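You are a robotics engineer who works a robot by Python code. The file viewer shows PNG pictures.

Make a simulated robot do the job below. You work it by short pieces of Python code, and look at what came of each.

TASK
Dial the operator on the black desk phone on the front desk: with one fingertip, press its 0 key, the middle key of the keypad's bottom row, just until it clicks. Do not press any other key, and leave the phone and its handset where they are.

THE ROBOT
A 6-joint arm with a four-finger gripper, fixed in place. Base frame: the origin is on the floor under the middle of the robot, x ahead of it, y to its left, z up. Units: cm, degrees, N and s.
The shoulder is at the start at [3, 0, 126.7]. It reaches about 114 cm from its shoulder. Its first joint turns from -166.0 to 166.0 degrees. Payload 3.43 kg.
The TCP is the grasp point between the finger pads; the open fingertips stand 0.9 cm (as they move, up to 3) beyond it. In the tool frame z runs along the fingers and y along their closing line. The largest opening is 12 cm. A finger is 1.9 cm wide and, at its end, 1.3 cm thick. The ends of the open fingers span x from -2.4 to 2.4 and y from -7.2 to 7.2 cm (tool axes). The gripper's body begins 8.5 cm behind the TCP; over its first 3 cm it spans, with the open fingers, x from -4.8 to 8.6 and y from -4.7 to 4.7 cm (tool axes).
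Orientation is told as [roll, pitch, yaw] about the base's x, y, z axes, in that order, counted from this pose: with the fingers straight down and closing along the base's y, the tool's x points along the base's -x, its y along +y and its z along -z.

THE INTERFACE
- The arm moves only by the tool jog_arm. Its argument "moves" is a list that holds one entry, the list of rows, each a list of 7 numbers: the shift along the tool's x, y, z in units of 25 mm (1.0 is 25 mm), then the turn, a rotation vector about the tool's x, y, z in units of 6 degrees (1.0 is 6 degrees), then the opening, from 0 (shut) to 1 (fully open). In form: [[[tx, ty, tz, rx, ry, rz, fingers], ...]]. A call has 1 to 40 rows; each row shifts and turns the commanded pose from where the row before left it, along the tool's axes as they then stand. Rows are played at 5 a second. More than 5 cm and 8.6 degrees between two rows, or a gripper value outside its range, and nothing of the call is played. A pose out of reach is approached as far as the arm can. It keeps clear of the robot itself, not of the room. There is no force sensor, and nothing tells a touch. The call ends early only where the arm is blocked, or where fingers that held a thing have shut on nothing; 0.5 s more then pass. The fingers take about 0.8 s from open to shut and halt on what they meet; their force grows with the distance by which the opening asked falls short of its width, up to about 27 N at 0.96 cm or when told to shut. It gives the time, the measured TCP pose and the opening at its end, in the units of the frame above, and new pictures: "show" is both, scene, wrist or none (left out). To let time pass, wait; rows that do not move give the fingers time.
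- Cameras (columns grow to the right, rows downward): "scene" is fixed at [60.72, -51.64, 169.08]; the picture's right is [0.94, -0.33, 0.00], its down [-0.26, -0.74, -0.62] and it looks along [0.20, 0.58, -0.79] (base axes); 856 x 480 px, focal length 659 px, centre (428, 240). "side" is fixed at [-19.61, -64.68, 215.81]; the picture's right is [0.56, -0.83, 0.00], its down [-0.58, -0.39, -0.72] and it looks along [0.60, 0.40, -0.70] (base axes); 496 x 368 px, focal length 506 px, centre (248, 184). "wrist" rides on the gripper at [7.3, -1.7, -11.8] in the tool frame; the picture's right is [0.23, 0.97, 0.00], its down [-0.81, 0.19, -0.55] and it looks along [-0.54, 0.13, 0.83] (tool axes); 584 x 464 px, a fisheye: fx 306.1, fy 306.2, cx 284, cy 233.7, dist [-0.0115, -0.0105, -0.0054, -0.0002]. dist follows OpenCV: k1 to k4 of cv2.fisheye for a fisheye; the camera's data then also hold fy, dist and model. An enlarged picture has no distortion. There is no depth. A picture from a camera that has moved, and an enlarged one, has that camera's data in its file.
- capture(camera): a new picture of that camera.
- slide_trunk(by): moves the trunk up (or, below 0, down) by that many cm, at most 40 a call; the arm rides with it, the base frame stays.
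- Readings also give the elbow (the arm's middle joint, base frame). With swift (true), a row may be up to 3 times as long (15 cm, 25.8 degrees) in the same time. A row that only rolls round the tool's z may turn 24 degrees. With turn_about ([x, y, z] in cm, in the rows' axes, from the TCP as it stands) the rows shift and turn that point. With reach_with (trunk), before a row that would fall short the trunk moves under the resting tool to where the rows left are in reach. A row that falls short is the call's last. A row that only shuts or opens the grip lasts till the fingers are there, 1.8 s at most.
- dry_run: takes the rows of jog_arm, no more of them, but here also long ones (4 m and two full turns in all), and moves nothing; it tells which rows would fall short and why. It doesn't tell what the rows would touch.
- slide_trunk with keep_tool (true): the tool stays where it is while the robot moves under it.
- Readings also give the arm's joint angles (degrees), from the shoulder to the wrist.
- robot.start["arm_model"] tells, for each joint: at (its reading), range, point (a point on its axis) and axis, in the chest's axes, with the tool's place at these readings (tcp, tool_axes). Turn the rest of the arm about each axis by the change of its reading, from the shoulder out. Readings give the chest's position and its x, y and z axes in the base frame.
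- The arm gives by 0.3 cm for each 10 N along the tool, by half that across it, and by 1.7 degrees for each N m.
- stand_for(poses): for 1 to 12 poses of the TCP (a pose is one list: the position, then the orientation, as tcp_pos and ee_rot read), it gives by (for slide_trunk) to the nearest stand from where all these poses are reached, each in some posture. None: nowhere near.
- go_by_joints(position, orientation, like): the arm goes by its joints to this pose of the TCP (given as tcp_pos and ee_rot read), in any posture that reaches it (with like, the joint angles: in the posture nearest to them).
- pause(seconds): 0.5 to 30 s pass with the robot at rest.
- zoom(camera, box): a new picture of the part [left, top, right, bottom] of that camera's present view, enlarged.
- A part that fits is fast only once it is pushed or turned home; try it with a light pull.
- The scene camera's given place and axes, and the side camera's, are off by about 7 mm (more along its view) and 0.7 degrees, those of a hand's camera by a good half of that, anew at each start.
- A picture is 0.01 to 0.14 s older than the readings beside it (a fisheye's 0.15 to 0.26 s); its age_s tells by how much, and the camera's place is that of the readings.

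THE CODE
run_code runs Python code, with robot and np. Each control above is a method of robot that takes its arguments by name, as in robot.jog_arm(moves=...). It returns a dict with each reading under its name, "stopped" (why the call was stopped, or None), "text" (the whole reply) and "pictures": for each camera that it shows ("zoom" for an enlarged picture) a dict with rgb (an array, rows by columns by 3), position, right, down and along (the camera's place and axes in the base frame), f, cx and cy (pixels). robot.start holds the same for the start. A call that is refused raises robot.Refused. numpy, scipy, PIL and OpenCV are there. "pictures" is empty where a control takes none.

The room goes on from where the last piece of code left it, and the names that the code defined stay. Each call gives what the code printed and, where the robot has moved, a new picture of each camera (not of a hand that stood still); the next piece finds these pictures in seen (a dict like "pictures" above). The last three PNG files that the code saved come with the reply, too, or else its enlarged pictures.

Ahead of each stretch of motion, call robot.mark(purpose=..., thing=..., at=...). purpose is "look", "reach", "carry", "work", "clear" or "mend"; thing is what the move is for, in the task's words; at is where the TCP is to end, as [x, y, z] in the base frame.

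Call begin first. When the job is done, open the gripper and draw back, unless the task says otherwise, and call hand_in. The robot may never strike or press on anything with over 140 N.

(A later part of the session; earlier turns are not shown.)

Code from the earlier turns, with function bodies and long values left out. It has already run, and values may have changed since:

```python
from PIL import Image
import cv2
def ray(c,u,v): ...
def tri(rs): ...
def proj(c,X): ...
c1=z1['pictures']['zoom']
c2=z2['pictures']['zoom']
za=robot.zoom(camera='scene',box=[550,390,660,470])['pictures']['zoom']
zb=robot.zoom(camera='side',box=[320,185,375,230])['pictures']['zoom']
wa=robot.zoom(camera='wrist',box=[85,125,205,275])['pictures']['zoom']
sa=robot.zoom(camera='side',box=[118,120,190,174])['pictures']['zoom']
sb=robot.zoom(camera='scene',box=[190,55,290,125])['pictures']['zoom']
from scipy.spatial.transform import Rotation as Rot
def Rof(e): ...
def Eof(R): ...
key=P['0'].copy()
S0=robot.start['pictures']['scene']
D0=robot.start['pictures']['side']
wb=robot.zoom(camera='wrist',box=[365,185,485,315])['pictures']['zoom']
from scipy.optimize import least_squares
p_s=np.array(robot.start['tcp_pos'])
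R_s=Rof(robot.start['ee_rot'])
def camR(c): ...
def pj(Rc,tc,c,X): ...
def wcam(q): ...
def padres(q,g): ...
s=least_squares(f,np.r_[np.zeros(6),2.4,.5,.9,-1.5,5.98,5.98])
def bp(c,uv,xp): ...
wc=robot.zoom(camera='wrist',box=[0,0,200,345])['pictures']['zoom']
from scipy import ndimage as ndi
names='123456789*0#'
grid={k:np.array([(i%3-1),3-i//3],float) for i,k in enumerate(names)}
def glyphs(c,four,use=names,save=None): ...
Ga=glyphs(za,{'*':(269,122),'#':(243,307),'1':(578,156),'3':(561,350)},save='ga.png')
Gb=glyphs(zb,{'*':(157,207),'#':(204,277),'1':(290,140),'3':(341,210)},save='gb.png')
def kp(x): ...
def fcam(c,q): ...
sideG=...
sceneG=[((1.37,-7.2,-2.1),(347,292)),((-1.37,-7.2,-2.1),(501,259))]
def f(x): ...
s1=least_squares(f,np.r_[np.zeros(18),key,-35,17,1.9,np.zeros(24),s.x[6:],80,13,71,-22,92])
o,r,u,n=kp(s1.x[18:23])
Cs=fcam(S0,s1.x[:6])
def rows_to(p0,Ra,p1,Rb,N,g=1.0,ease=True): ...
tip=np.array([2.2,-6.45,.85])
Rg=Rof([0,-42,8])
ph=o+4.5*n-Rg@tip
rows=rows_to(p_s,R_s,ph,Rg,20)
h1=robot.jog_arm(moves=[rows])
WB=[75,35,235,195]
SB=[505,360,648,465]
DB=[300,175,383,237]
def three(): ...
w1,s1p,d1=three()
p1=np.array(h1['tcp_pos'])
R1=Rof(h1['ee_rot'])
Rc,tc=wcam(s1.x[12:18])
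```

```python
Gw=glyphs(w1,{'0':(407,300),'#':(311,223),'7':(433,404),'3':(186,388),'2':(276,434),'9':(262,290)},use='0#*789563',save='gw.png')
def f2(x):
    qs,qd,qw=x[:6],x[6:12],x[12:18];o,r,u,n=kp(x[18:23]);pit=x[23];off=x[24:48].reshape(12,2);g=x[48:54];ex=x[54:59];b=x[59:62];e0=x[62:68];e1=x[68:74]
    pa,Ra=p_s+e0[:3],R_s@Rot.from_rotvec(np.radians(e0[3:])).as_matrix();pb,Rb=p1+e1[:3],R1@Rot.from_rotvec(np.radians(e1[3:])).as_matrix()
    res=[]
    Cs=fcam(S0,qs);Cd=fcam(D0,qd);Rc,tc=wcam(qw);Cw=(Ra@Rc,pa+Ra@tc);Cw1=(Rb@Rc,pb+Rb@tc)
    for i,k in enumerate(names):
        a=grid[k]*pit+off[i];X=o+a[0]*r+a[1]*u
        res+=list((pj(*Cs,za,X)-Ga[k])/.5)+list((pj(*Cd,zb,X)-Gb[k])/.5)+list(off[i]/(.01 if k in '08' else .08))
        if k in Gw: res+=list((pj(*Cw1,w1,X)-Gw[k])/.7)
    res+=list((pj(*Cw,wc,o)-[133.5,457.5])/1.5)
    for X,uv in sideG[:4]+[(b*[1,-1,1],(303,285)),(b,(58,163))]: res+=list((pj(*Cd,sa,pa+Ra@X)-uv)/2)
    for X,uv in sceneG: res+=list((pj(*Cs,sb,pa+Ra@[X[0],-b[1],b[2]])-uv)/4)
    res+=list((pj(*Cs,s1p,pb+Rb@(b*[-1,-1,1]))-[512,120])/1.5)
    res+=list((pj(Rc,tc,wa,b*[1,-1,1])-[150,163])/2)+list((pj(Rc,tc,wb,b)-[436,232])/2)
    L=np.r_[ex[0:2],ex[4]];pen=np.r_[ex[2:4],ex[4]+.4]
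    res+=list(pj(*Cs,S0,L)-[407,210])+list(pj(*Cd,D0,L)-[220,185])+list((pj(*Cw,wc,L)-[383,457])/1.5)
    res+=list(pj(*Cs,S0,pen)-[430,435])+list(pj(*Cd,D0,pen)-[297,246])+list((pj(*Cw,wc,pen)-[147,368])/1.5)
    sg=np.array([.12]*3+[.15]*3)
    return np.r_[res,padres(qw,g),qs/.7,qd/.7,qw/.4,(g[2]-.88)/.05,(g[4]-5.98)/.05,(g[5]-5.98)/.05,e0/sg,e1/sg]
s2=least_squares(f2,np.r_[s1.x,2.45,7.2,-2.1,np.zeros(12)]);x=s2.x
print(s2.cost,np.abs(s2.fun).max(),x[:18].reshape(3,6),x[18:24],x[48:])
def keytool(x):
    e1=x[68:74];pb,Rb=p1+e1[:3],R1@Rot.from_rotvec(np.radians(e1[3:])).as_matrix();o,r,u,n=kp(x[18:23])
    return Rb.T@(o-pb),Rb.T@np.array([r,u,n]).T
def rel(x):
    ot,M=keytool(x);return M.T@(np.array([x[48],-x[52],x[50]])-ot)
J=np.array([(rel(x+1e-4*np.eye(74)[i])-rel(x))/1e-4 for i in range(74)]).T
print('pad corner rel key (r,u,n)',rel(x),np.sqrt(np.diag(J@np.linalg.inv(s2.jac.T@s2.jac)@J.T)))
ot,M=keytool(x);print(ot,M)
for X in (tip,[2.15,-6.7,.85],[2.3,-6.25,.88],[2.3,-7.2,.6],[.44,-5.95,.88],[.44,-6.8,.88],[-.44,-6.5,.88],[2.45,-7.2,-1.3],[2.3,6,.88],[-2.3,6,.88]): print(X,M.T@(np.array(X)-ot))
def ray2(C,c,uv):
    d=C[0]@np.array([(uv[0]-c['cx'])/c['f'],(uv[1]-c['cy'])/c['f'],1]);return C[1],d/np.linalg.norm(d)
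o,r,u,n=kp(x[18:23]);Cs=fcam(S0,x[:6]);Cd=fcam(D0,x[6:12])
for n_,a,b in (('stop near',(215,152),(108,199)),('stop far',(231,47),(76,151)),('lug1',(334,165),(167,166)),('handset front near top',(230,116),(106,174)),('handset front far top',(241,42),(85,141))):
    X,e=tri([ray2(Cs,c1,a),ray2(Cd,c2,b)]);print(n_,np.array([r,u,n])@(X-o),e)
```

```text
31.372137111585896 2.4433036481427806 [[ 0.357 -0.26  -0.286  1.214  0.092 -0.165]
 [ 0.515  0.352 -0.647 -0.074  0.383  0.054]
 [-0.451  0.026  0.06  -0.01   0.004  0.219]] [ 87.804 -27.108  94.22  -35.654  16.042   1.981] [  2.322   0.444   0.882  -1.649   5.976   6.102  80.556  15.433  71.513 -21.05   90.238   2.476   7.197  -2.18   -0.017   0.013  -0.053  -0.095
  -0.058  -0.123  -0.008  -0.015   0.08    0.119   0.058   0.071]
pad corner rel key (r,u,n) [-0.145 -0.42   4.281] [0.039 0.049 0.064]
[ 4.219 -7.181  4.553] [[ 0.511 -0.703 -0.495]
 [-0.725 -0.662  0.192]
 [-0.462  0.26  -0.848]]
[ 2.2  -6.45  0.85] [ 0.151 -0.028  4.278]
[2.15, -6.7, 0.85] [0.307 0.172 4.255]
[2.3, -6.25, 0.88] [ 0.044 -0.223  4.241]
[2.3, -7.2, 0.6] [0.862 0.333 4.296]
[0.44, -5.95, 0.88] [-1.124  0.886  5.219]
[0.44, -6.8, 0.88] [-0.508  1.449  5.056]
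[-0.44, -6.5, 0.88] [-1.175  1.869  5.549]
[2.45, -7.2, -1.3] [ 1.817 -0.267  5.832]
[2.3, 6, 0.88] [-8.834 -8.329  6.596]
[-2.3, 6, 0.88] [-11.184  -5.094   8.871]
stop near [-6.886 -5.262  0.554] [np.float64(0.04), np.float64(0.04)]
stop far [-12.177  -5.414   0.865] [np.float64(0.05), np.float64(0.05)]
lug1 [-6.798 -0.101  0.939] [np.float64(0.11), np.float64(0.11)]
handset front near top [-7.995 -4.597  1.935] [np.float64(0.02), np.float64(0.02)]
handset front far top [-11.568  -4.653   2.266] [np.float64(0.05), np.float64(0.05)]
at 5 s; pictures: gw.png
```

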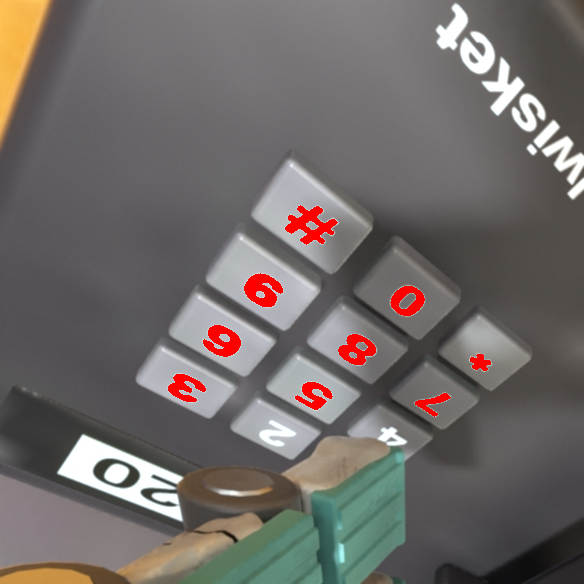

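```python
def go_rel(d_run,N,purpose,cur,ease=True):
    dt=M@np.array(d_run,float)
    rows=rows_to(np.zeros(3),np.eye(3),dt,np.eye(3),N,ease=ease)
    at=np.array(cur['tcp_pos'])+Rof(cur['ee_rot'])@dt
    robot.mark(purpose=purpose,thing='0 key of the black desk phone',at=[float(v) for v in at])
    h=robot.jog_arm(moves=[rows]);print(at,h['text']);return h
h2=go_rel([-.15,0,-3.85],5,'reach',h1)
w2,s2p,d2=three()
```

```text
[ 87.866 -20.473  96.66 ] t: 6.5
tcp_pos: [88.04, -20.53, 96.62]
ee_rot: [0.0, -42.1, 7.8]
finger_gap: 11.96
joint angles: [18.4, 64.5, 0.0, 140.4, 22.0, 52.9, -33.8]
elbow: [38.73, -11.93, 144.57]
joints allow a turn about the tool's z of: [200.0, -130.0]
trunk travel left (down, up): [-25.4, 28.6]
chest position: [0.48, 0.01, 126.7]
chest axes: [[1.0, 0.0, -0.0041], [0.0, 1.0, 0.0006], [0.0041, -0.0006, 1.0]]
at 6 s; pictures: scene, wrist, side, 043_zoom.png, 044_zoom.png, 045_zoom.png
```

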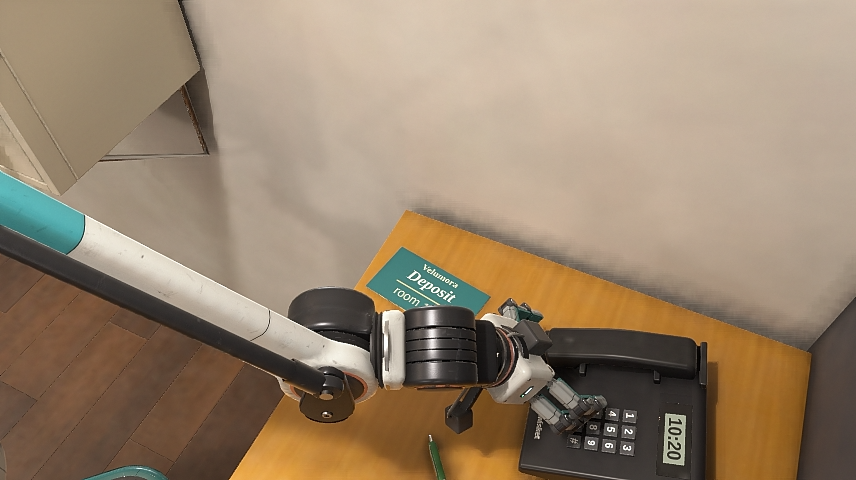

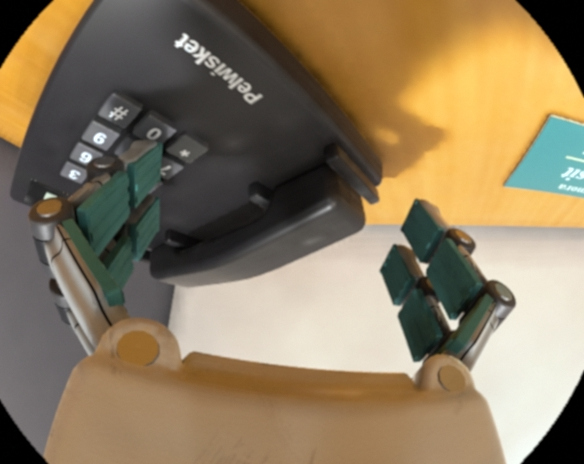

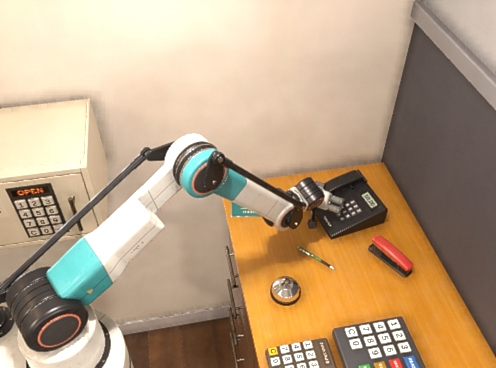

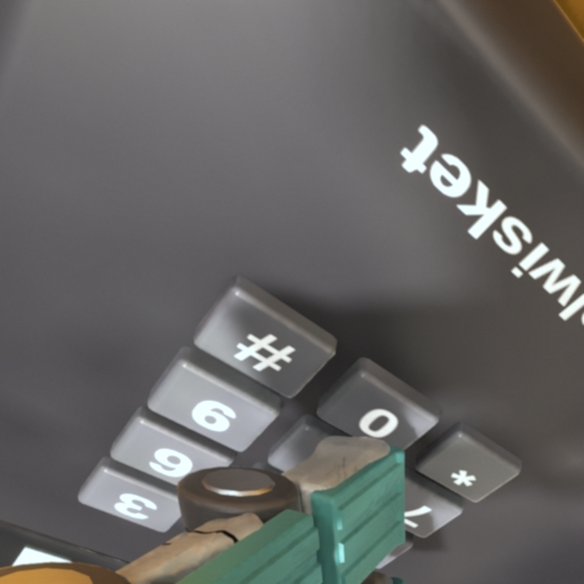

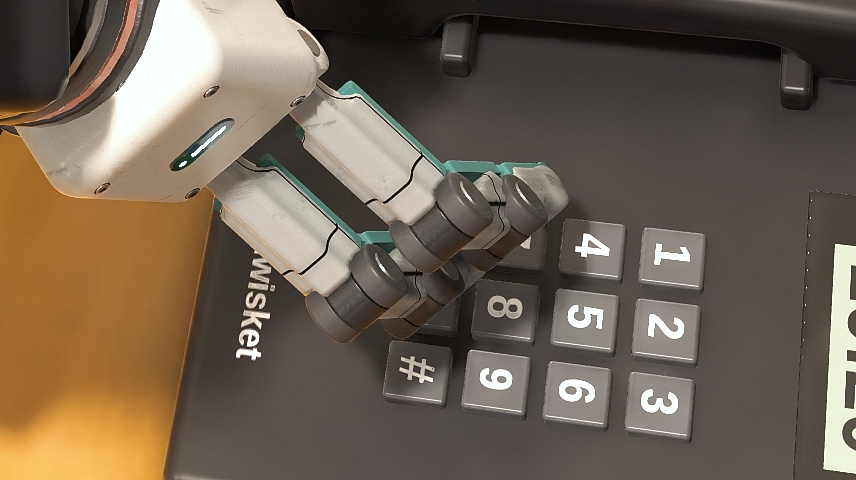

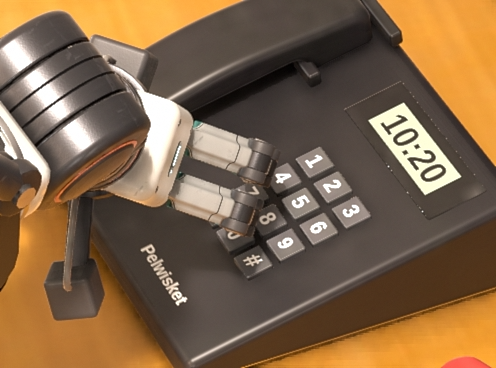

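```python
Rc,tc=wcam(x[12:18]);pit=x[23];off=x[24:48].reshape(12,2)
KP={k:np.r_[grid[k]*pit+off[i],0] for i,k in enumerate(names)}
def locate(w,ot0,use='#*93',save=None):
    pred={k:tuple(pj(Rc,tc,w,ot0+M@np.r_[grid[k]*pit,0])) for k in '*#13'}
    G=glyphs(w,pred,use=use+'0',save=save)
    def ff(y):
        Mm=Rot.from_rotvec(np.radians(y[3:])).as_matrix()@M
        return np.r_[np.concatenate([(pj(Rc,tc,w,y[:3]+Mm@KP[k])-G[k])/.5 for k in use]),y[3:]/.15]
    s=least_squares(ff,np.r_[ot0,0,0,0]);return s.x[:3],G,s
ot2,G2,ss=locate(w2,ot-M@[-.15,0,-3.85],save='g2.png');print(ss.fun,G2['0'],pj(Rc,tc,w2,ot2))
for X in (tip,[2.32,-5.98,.88],[2.3,-6.25,.88],[2.15,-6.7,.85],[2.3,-7.2,.6]): print(X,M.T@(np.array(X)-ot2))
# scene check: bolt
b=x[59:62]*[-1,-1,1];Xb=o+np.array([r,u,n]).T@(M.T@(b-ot2));print('bolt in scene',pj(*Cs,s2p,Xb))
WC=[100,85,200,185]
w2b=robot.zoom(camera='wrist',box=WC)['pictures']['zoom']
im=cv2.resize(w2b['rgb'],None,fx=2,fy=2,interpolation=cv2.INTER_CUBIC)
for k in '*0#':
    for dx in (-.78,.78):
        for hgt in (0,-.1,-.2,-.3,-.4,-.5):
            q=pj(Rc,tc,w2b,ot2+M@np.r_[grid[k]*pit+[dx,-.78],hgt])*2;cv2.circle(im,(int(q[0]),int(q[1])),2,(255,0,0),-1)
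Image.fromarray(im).save('ov.png')
```

```text
[ 1.517 -0.622 -0.361  1.559 -2.072  0.133  0.838 -0.918  0.764  0.308 -1.959] [378.678 423.473] [377.992 422.813]
[ 2.2  -6.45  0.85] [-0.096  0.066  0.566]
[2.32, -5.98, 0.88] [-0.389 -0.322  0.572]
[2.3, -6.25, 0.88] [-0.204 -0.129  0.529]
[2.15, -6.7, 0.85] [0.06  0.266 0.543]
[2.3, -7.2, 0.6] [0.614 0.427 0.584]
bolt in scene [531.221 191.418]
at 6 s; pictures: g2.png, ov.png
```

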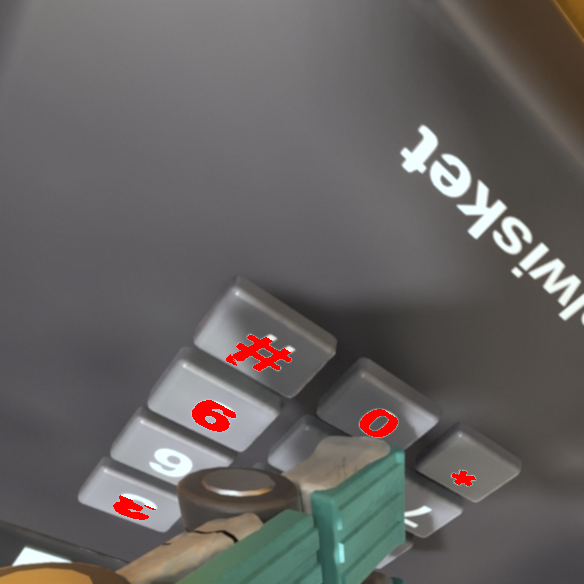

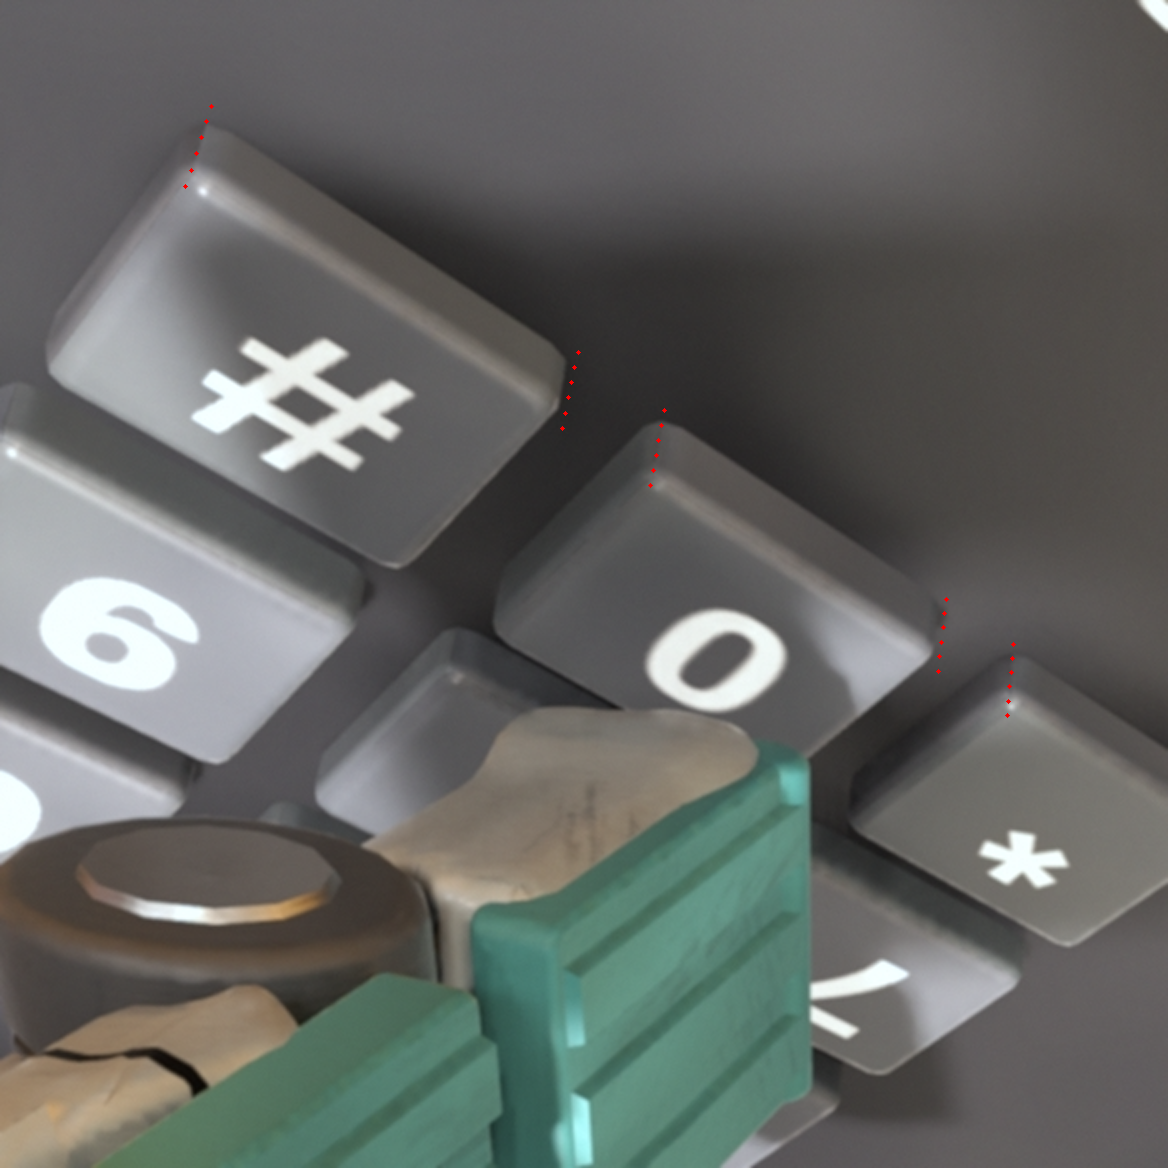

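```python
def glyphs2(w,ot0,use,save=None):
    g=w['rgb'].astype(np.float32).mean(2);out={};tiles=[]
    a=np.arange(-.62,.62,.01);A,B=np.meshgrid(a,a)
    for k in use:
        X=ot0+np.stack([A+grid[k][0]*pit,B+grid[k][1]*pit,0*A],-1)@M.T;q=(pj(Rc,tc,w,X)-.5).astype(np.float32)
        t=cv2.remap(g,q[...,0],q[...,1],cv2.INTER_LINEAR);bg=cv2.morphologyEx(t,cv2.MORPH_OPEN,cv2.getStructuringElement(cv2.MORPH_ELLIPSE,(45,45)))
        m=(np.abs(A)<.46)&(np.abs(B)<.52);hi=np.percentile(t[m],98);wt=np.clip(((t-bg)/np.maximum(hi-bg,20)-.4)/.2,0,1)*m
        c=np.array([(wt*A).sum(),(wt*B).sum()])/wt.sum();out[k]=pj(Rc,tc,w,ot0+M@np.r_[grid[k]*pit+c,0]);tiles.append(np.vstack([t[::-1],wt[::-1]*255]))
    if save: Image.fromarray(np.hstack(tiles).astype(np.uint8)).save(save)
    return out
def locate(w,ot0,use='#*93',save=None):
    for it in range(3):
        G=glyphs2(w,ot0,use,save)
        def ff(y):
            Mm=Rot.from_rotvec(np.radians(y[3:])).as_matrix()@M
            return np.r_[np.concatenate([(pj(Rc,tc,w,y[:3]+Mm@KP[k])-G[k])/.5 for k in use]),y[3:]/.15]
        s=least_squares(ff,np.r_[ot0,0,0,0]);ot0=s.x[:3]
    return ot0,G,s
ot2,G2,ss=locate(w2,ot2,use='#*930',save='g2.png');print(ss.fun)
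for X in (tip,[2.32,-5.98,.88],[2.3,-6.25,.88],[2.15,-6.7,.85],[2.3,-7.2,.6]): print(X,M.T@(np.array(X)-ot2))
Xb=o+np.array([r,u,n]).T@(M.T@(b-ot2));print('bolt in scene',pj(*Cs,s2p,Xb))
T=s1p['rgb'][95:145,490:535];m=cv2.matchTemplate(s2p['rgb'][150:240,490:580],T,cv2.TM_CCOEFF_NORMED);l=cv2.minMaxLoc(m);print(l[1],np.array(l[3])+[490,150]+[22,25])
```

```text
[-2.125  1.727 -0.501  1.015  2.192 -1.984 -0.639  0.814  1.158 -1.533  0.112  0.091  0.238]
[ 2.2  -6.45  0.85] [-0.038 -0.015  0.662]
[2.32, -5.98, 0.88] [-0.331 -0.402  0.668]
[2.3, -6.25, 0.88] [-0.146 -0.209  0.626]
[2.15, -6.7, 0.85] [0.117 0.186 0.639]
[2.3, -7.2, 0.6] [0.672 0.346 0.68 ]
bolt in scene [527.205 191.173]
0.909151017665863 [529 192]
at 6 s; pictures: g2.png
```

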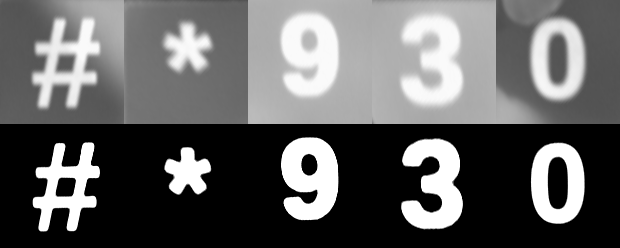

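```python
h3=go_rel([0.03,0,-.75],4,'work',h2)
w3=robot.zoom(camera='wrist',box=WB)['pictures']['zoom']
w3b=robot.zoom(camera='wrist',box=WC)['pictures']['zoom']
s3=robot.zoom(camera='scene',box=[500,315,730,480])['pictures']['zoom']
ot3,G3,ss=locate(w3,ot2-M@[.03,0,-.75],use='#*9');ot2c,_,_=locate(w2,ot2,use='#*9')
print(ss.fun,M.T@(tip-ot3),M.T@(tip-ot2c))
im=cv2.resize(w3b['rgb'],None,fx=2,fy=2,interpolation=cv2.INTER_CUBIC)
for k in '*0#':
    for dx in (-.75,.75):
        for hgt in (0,-.1,-.2,-.3,-.4):
            q=pj(Rc,tc,w3b,ot3+M@np.r_[grid[k]*pit+[dx,-.75],hgt])*2;cv2.circle(im,(int(q[0]),int(q[1])),2,(255,0,0),-1)
Image.fromarray(im).save('ov3.png');Image.fromarray(s3['rgb']).save('s3.png')
```

```text
[ 88.192 -20.677  95.9  ] t: 7.5
tcp_pos: [87.92, -20.62, 96.01]
ee_rot: [-0.3, -42.0, 8.2]
finger_gap: 12.03
joint angles: [18.5, 65.4, 0.0, 140.7, 21.8, 52.8, -34.0]
elbow: [38.84, -11.88, 144.14]
joints allow a turn about the tool's z of: [200.0, -130.0]
trunk travel left (down, up): [-25.4, 28.6]
chest position: [0.45, 0.04, 126.7]
chest axes: [[1.0, 0.0001, -0.0038], [-0.0001, 1.0, 0.0004], [0.0038, -0.0004, 1.0]]
[-2.3    1.12   0.784  0.568  1.858 -1.714  1.282 -0.669  0.284] [ 0.039 -0.015 -0.032] [-0.049  0.022  0.635]
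at 7 s; pictures: scene, wrist, side, ov3.png, s3.png
```

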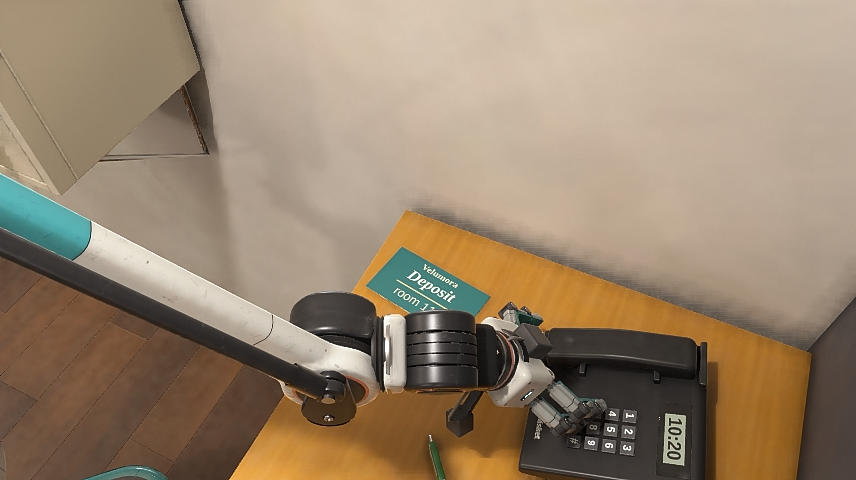

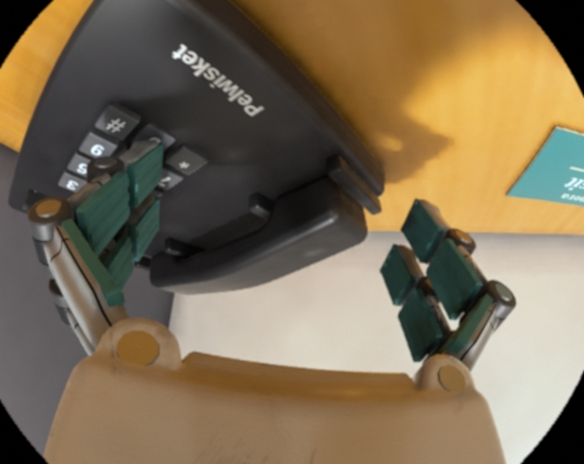

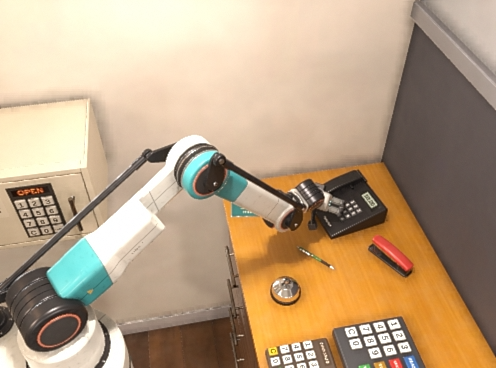

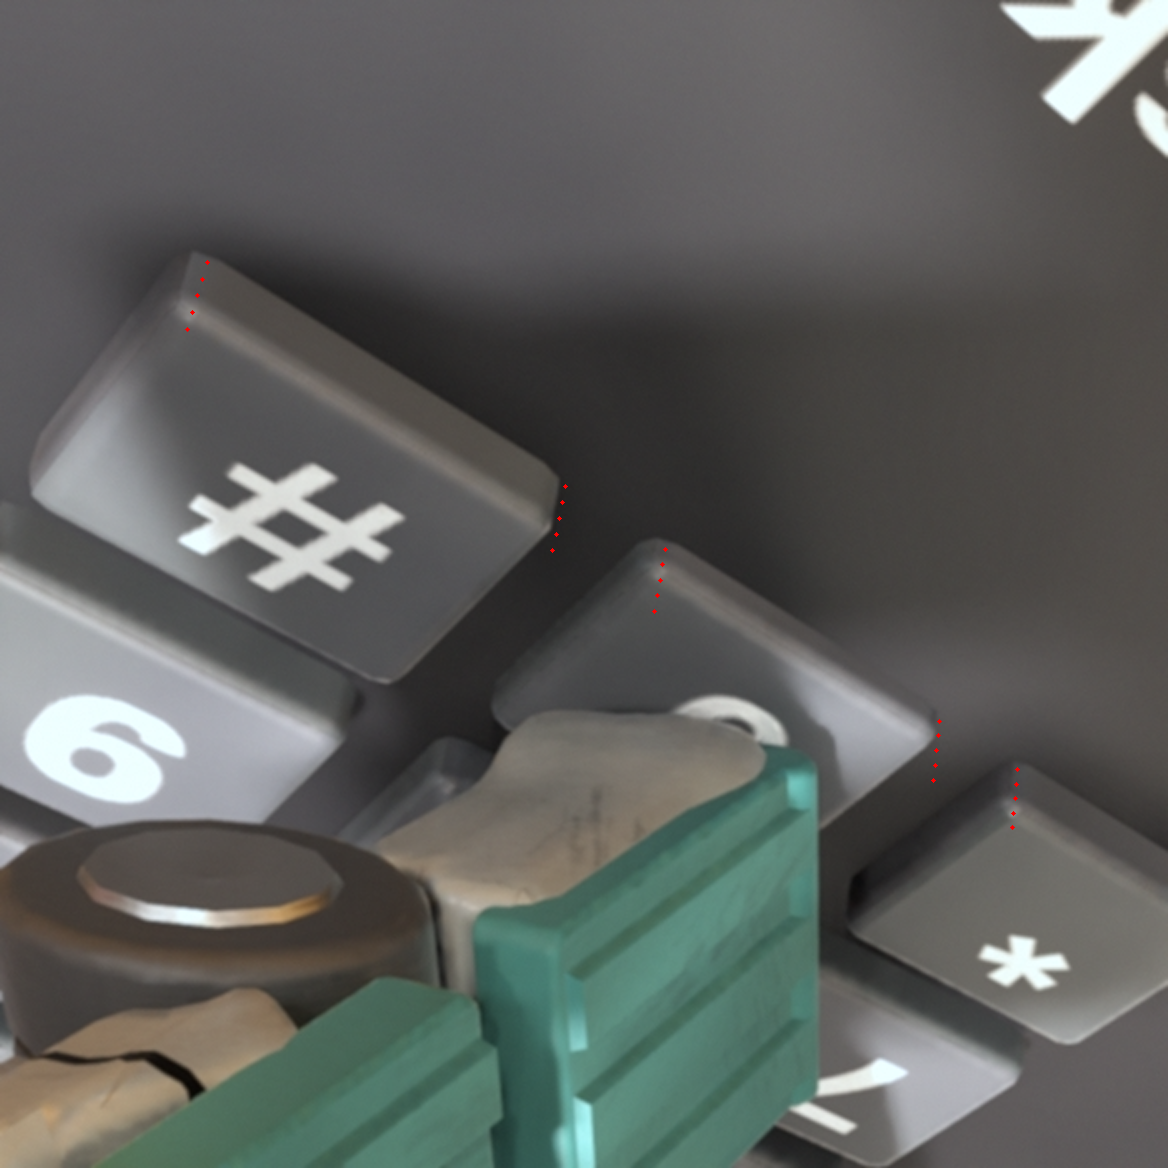

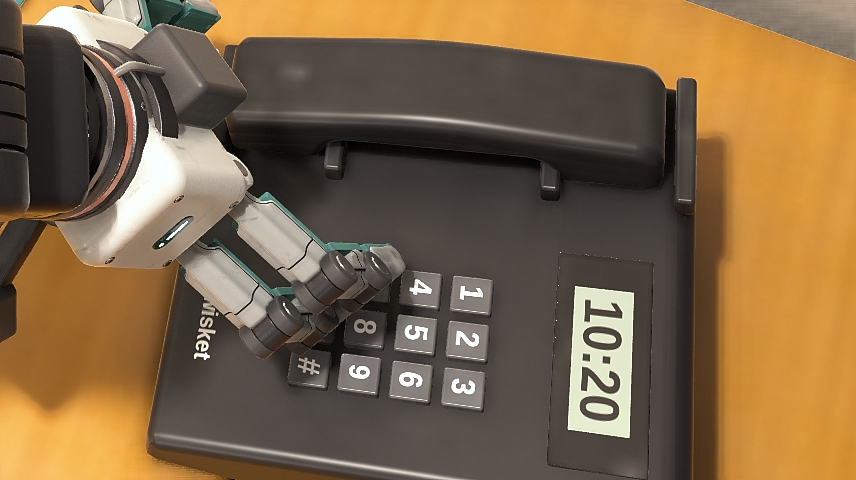

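```python
def rect(w,ot0,hgt,cx=0,half=1.0,st=.008):
    a=np.arange(-half,half,st);A,B=np.meshgrid(a,a)
    X=ot0+np.stack([A+cx,-B,0*A+hgt],-1)@M.T;q=(pj(Rc,tc,w,X)-.5).astype(np.float32)
    return cv2.remap(w['rgb'],q[...,0],q[...,1],cv2.INTER_CUBIC)
def low_edge(w,ot0,hgt,cx):
    t=rect(w,ot0,hgt,cx).astype(float).mean(2);col=t[:,118:132].mean(1) if cx==0 else t[:,122:132].mean(1)
    g=-np.gradient(ndi.gaussian_filter1d(col,1.5));i=150+np.argmax(g[150:200]);wv=np.clip(g[i-4:i+5],0,None)
    return (wv@np.arange(i-4,i+5)/wv.sum()-125)*.008
def depth(w,ot0):
    ref=low_edge(w2b,ot2c,0,0)
    hs=np.arange(.14,.36,.02);e=[low_edge(w,ot0,-h,0)-ref for h in hs];print(ref,np.c_[hs,e].T)
    print('# check',low_edge(w2b,ot2c,0,pit),low_edge(w,ot0,0,pit))
depth(w3b,ot3)
Image.fromarray(np.hstack([rect(w2b,ot2c,0),rect(w3b,ot3,-.2),rect(w2b,ot2c,0,pit),rect(w3b,ot3,0,pit)])).save('rr.png')
s3p=robot.zoom(camera='scene',box=SB)['pictures']['zoom']
def shift(a,b_,box):
    l,t,r_,bt=box;A=a['rgb'][t:bt,l:r_].astype(np.float32).mean(2);B=b_['rgb'][t:bt,l:r_].astype(np.float32).mean(2)
    return cv2.phaseCorrelate(A,B,cv2.createHanningWindow(A.shape[::-1],cv2.CV_32F))
print('body 1->2',shift(s1p,s2p,(60,10,260,210)),'2->3',shift(s2p,s3p,(90,80,300,220)),'phone',shift(s1p,s3p,(550,290,720,450)))
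Xb=p1+R1@[0,-4.7,-11]
print(pj(*Cs,s1p,Xb-.15*r-3.85*n)-pj(*Cs,s1p,Xb),pj(*Cs,s1p,Xb-.12*r-4.6*n)-pj(*Cs,s1p,Xb-.15*r-3.85*n))
```

```text
0.3672786288683533 [[ 0.14   0.16   0.18   0.2    0.22   0.24   0.26   0.28   0.3    0.32   0.34 ]
 [ 0.041  0.022  0.    -0.021 -0.041 -0.063 -0.083 -0.105 -0.128 -0.151 -0.171]]
# check 0.21359527591919505 0.21570178397931977
body 1->2 ((31.623860409877864, 79.11630183650063), 0.4661553192615509) 2->3 ((2.0187336796939235, 15.039465766871345), 0.9774673843580018) phone ((0.0025035585971266983, 0.007431165114752503), 0.991139202647739)
[29.81  81.539] [ 5.065 17.418]
at 7 s; pictures: rr.png
```

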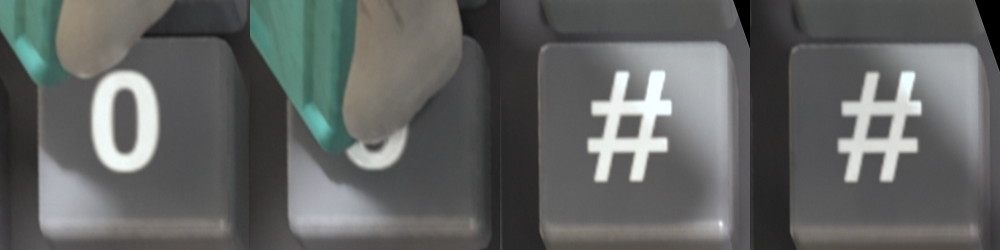

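```python
h4=go_rel([0,0,-.12],2,'work',h3)
def check(prev,d,nm):
    w=robot.zoom(camera='wrist',box=WB)['pictures']['zoom'];wb_=robot.zoom(camera='wrist',box=WC)['pictures']['zoom']
    sc=robot.zoom(camera='scene',box=[500,315,730,480])['pictures']['zoom']
    otn,G,ss=locate(w,prev-M@np.array(d),use='#*9');print('tip',M.T@(tip-otn));depth(wb_,otn);print('phone shift',shift(c1,sc,(440,250,680,470)))
    Image.fromarray(cv2.resize(wb_['rgb'],None,fx=2,fy=2,interpolation=cv2.INTER_CUBIC)).save(nm+'w.png');Image.fromarray(sc['rgb']).save(nm+'s.png')
    return otn,wb_
ot4,w4b=check(ot3,[0,0,-.12],'c4')
```

```text
[ 87.947 -20.64   95.895] t: 8.0
tcp_pos: [87.92, -20.65, 95.96]
ee_rot: [-0.5, -42.0, 8.4]
finger_gap: 12.03
joint angles: [18.4, 65.5, 0.0, 140.7, 21.7, 52.8, -34.0]
elbow: [38.84, -11.88, 144.14]
joints allow a turn about the tool's z of: [200.0, -130.0]
trunk travel left (down, up): [-25.4, 28.6]
chest position: [0.44, 0.04, 126.7]
chest axes: [[1.0, 0.0, -0.0038], [0.0, 1.0, 0.0004], [0.0038, -0.0004, 1.0]]
tip [ 0.061 -0.003 -0.09 ]
0.3672786288683533 [[ 0.14   0.16   0.18   0.2    0.22   0.24   0.26   0.28   0.3    0.32   0.34 ]
 [ 0.048  0.027  0.008 -0.014 -0.033 -0.055 -0.077 -0.098 -0.12  -0.143 -0.167]]
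# check 0.21359527591919505 0.22197627693094932
phone shift ((-0.009251715976105856, 0.5042090991054238), 0.9987088176939223)
at 8 s; pictures: scene, wrist, side, c4w.png, c4s.png
```

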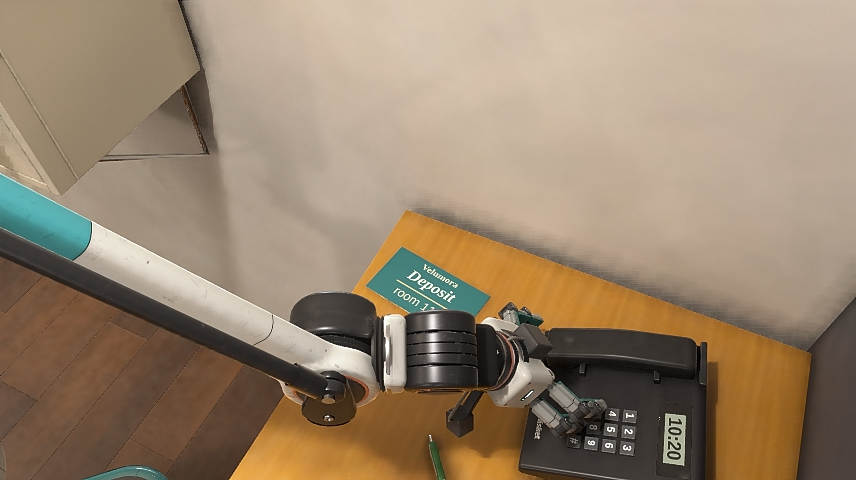

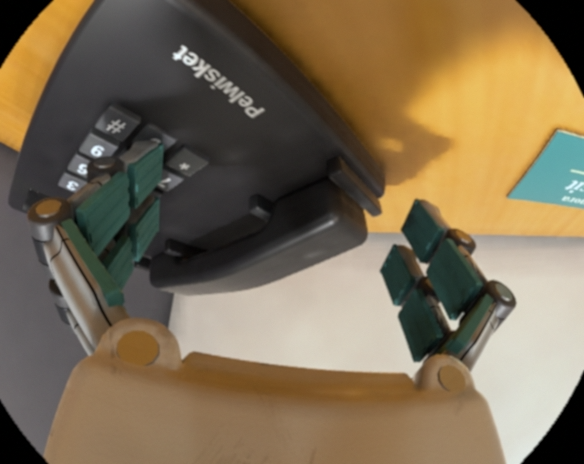

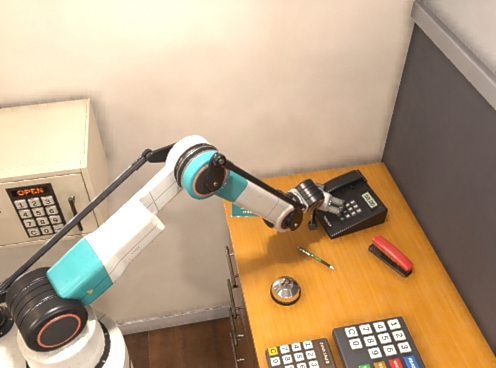

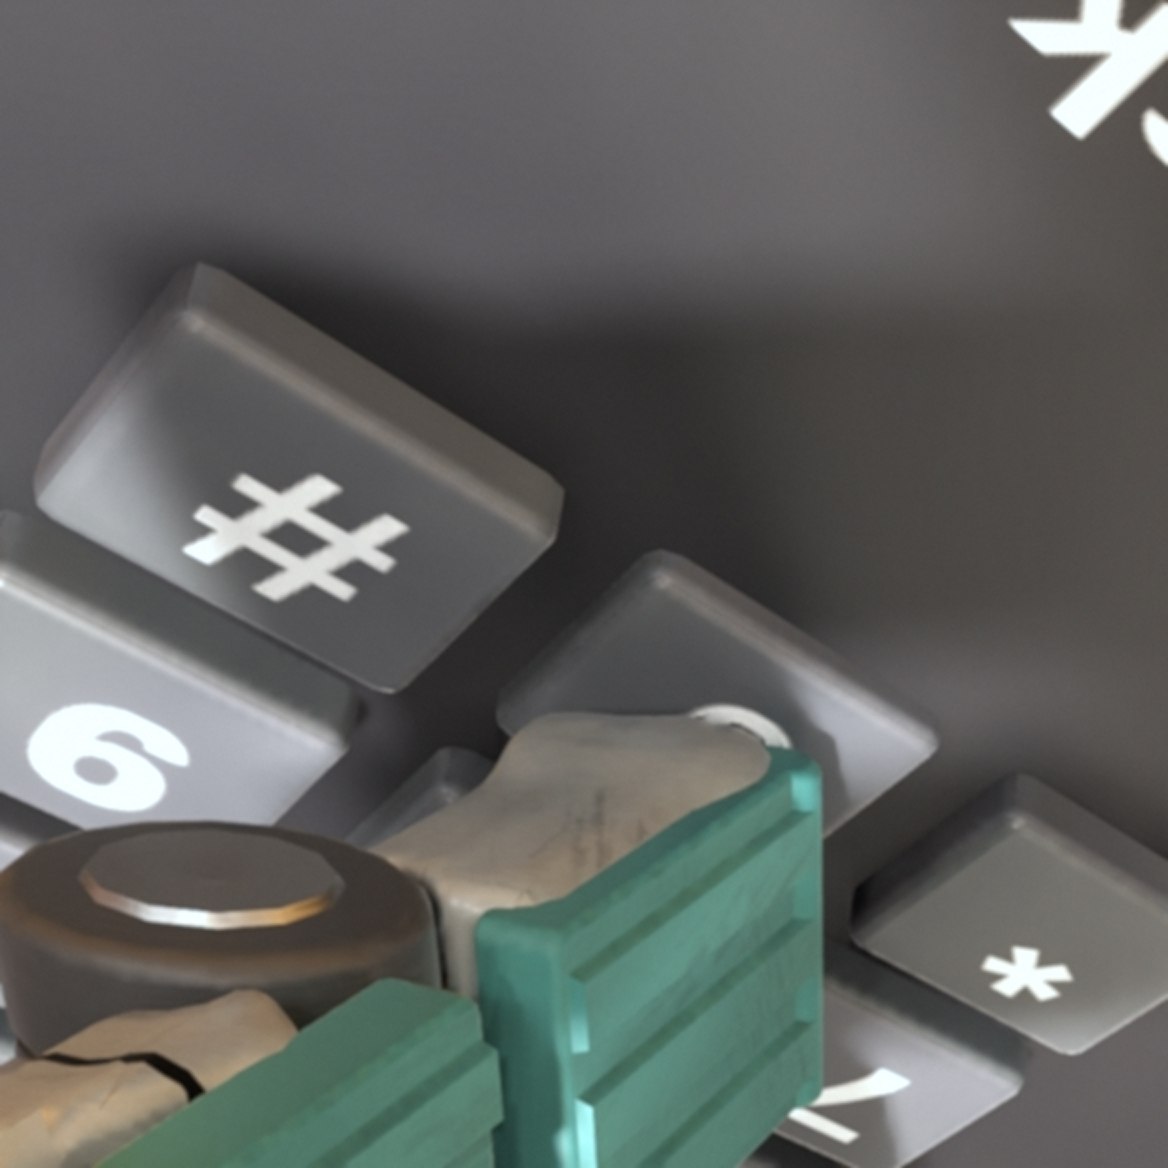

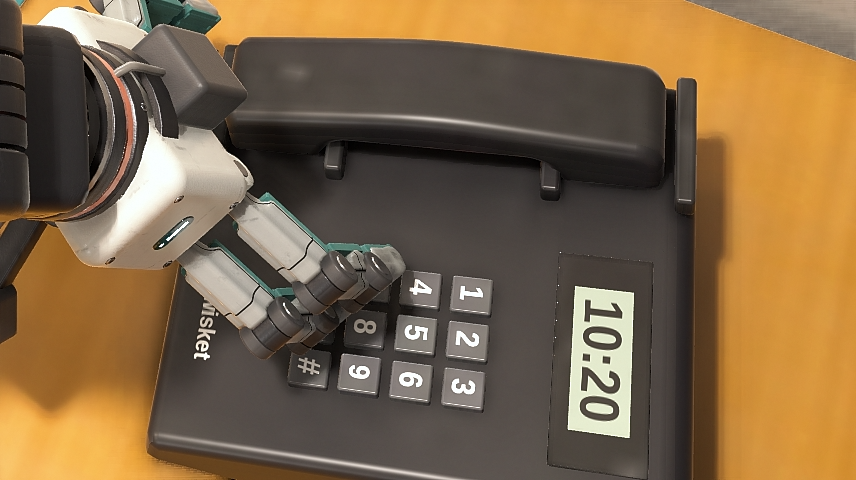

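```python
h5=go_rel([0,-1,14],8,'clear',h4)
e1_=robot.zoom(camera='scene',box=[500,315,730,480])['pictures']['zoom']
e2_=robot.zoom(camera='scene',box=[550,390,660,470])['pictures']['zoom']
e3_=robot.zoom(camera='side',box=[295,160,400,245])['pictures']['zoom']
print('phone',shift(c1,e1_,(440,250,680,466)),'handset',shift(c1,e1_,(520,40,720,220)),'key0',shift(za,e2_,(215,170,295,250)))
```

```text
[ 83.981 -17.736 109.113] t: 10.1
tcp_pos: [84.23, -17.92, 108.91]
ee_rot: [0.1, -42.2, 7.9]
finger_gap: 11.96
joint angles: [17.3, 47.7, 0.0, 135.6, 21.2, 52.5, -32.5]
elbow: [32.36, -9.51, 154.77]
joints allow a turn about the tool's z of: [200.0, -140.0]
trunk travel left (down, up): [-25.4, 28.6]
chest position: [0.44, 0.04, 126.7]
chest axes: [[1.0, 0.0, -0.0038], [0.0, 1.0, 0.0004], [0.0038, -0.0004, 1.0]]
phone ((-0.00434057997125592, 0.006401015820259204), 0.9997453032452384) handset ((0.000165719634907191, -0.03493869390611337), 0.9651424280802409) key0 ((-0.03827760997351959, 0.05234845895325435), 0.9952503740787506)
at 10 s; pictures: scene, wrist, side, 060_zoom.png, 061_zoom.png, 062_zoom.png
```

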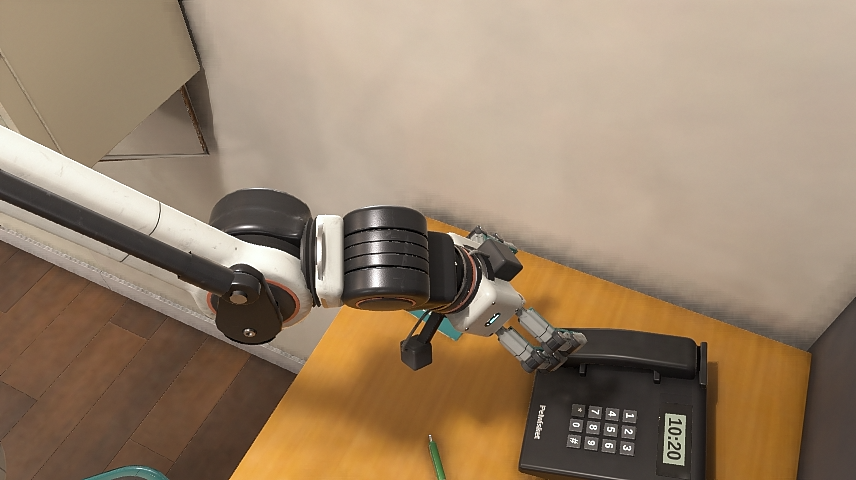

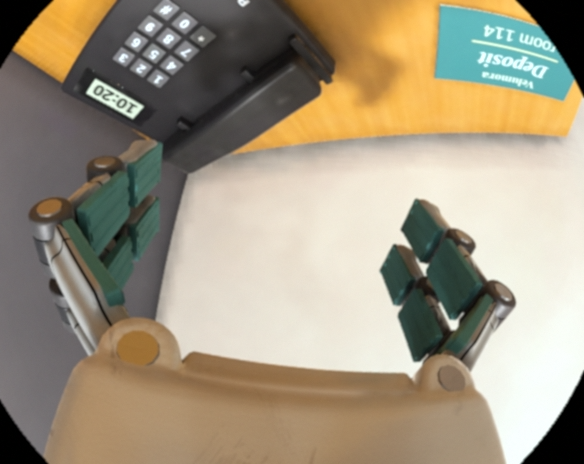

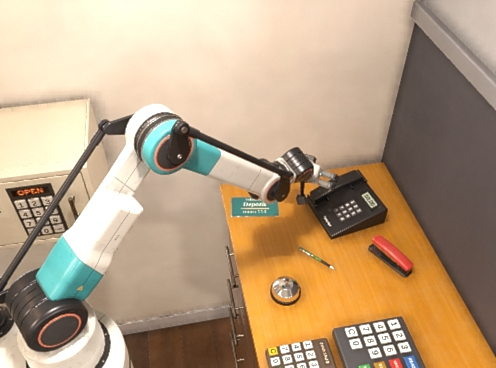

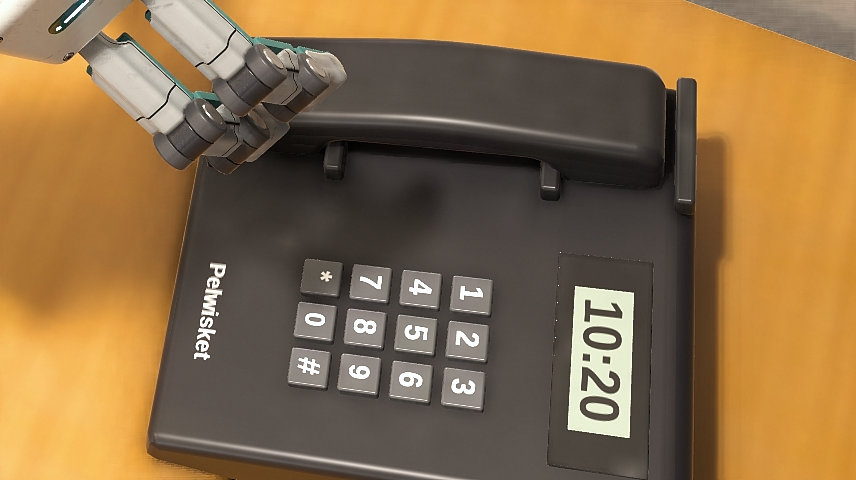

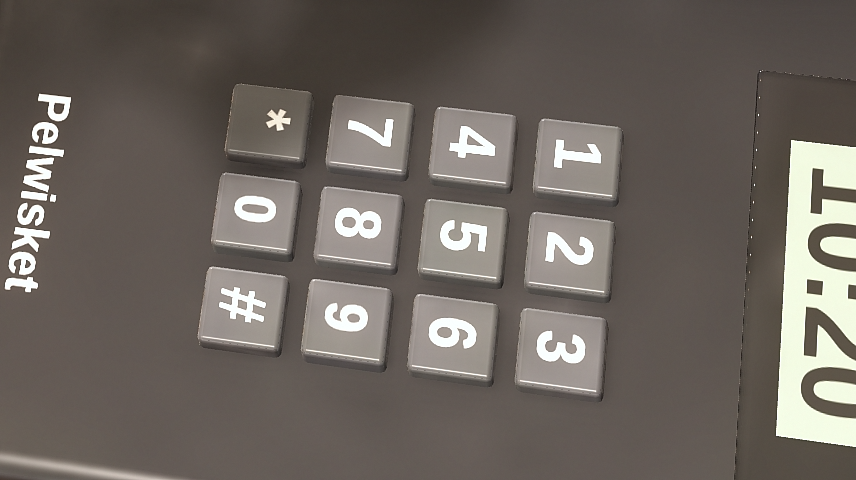

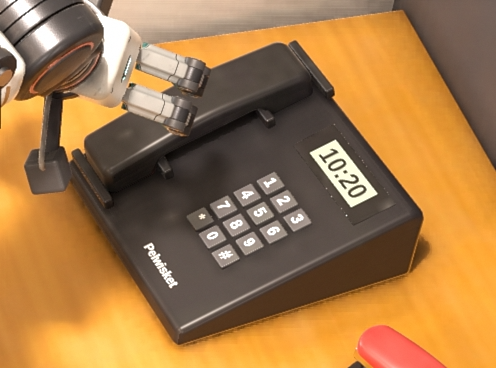

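Request:
hand_in()

```text
Handed in.
```

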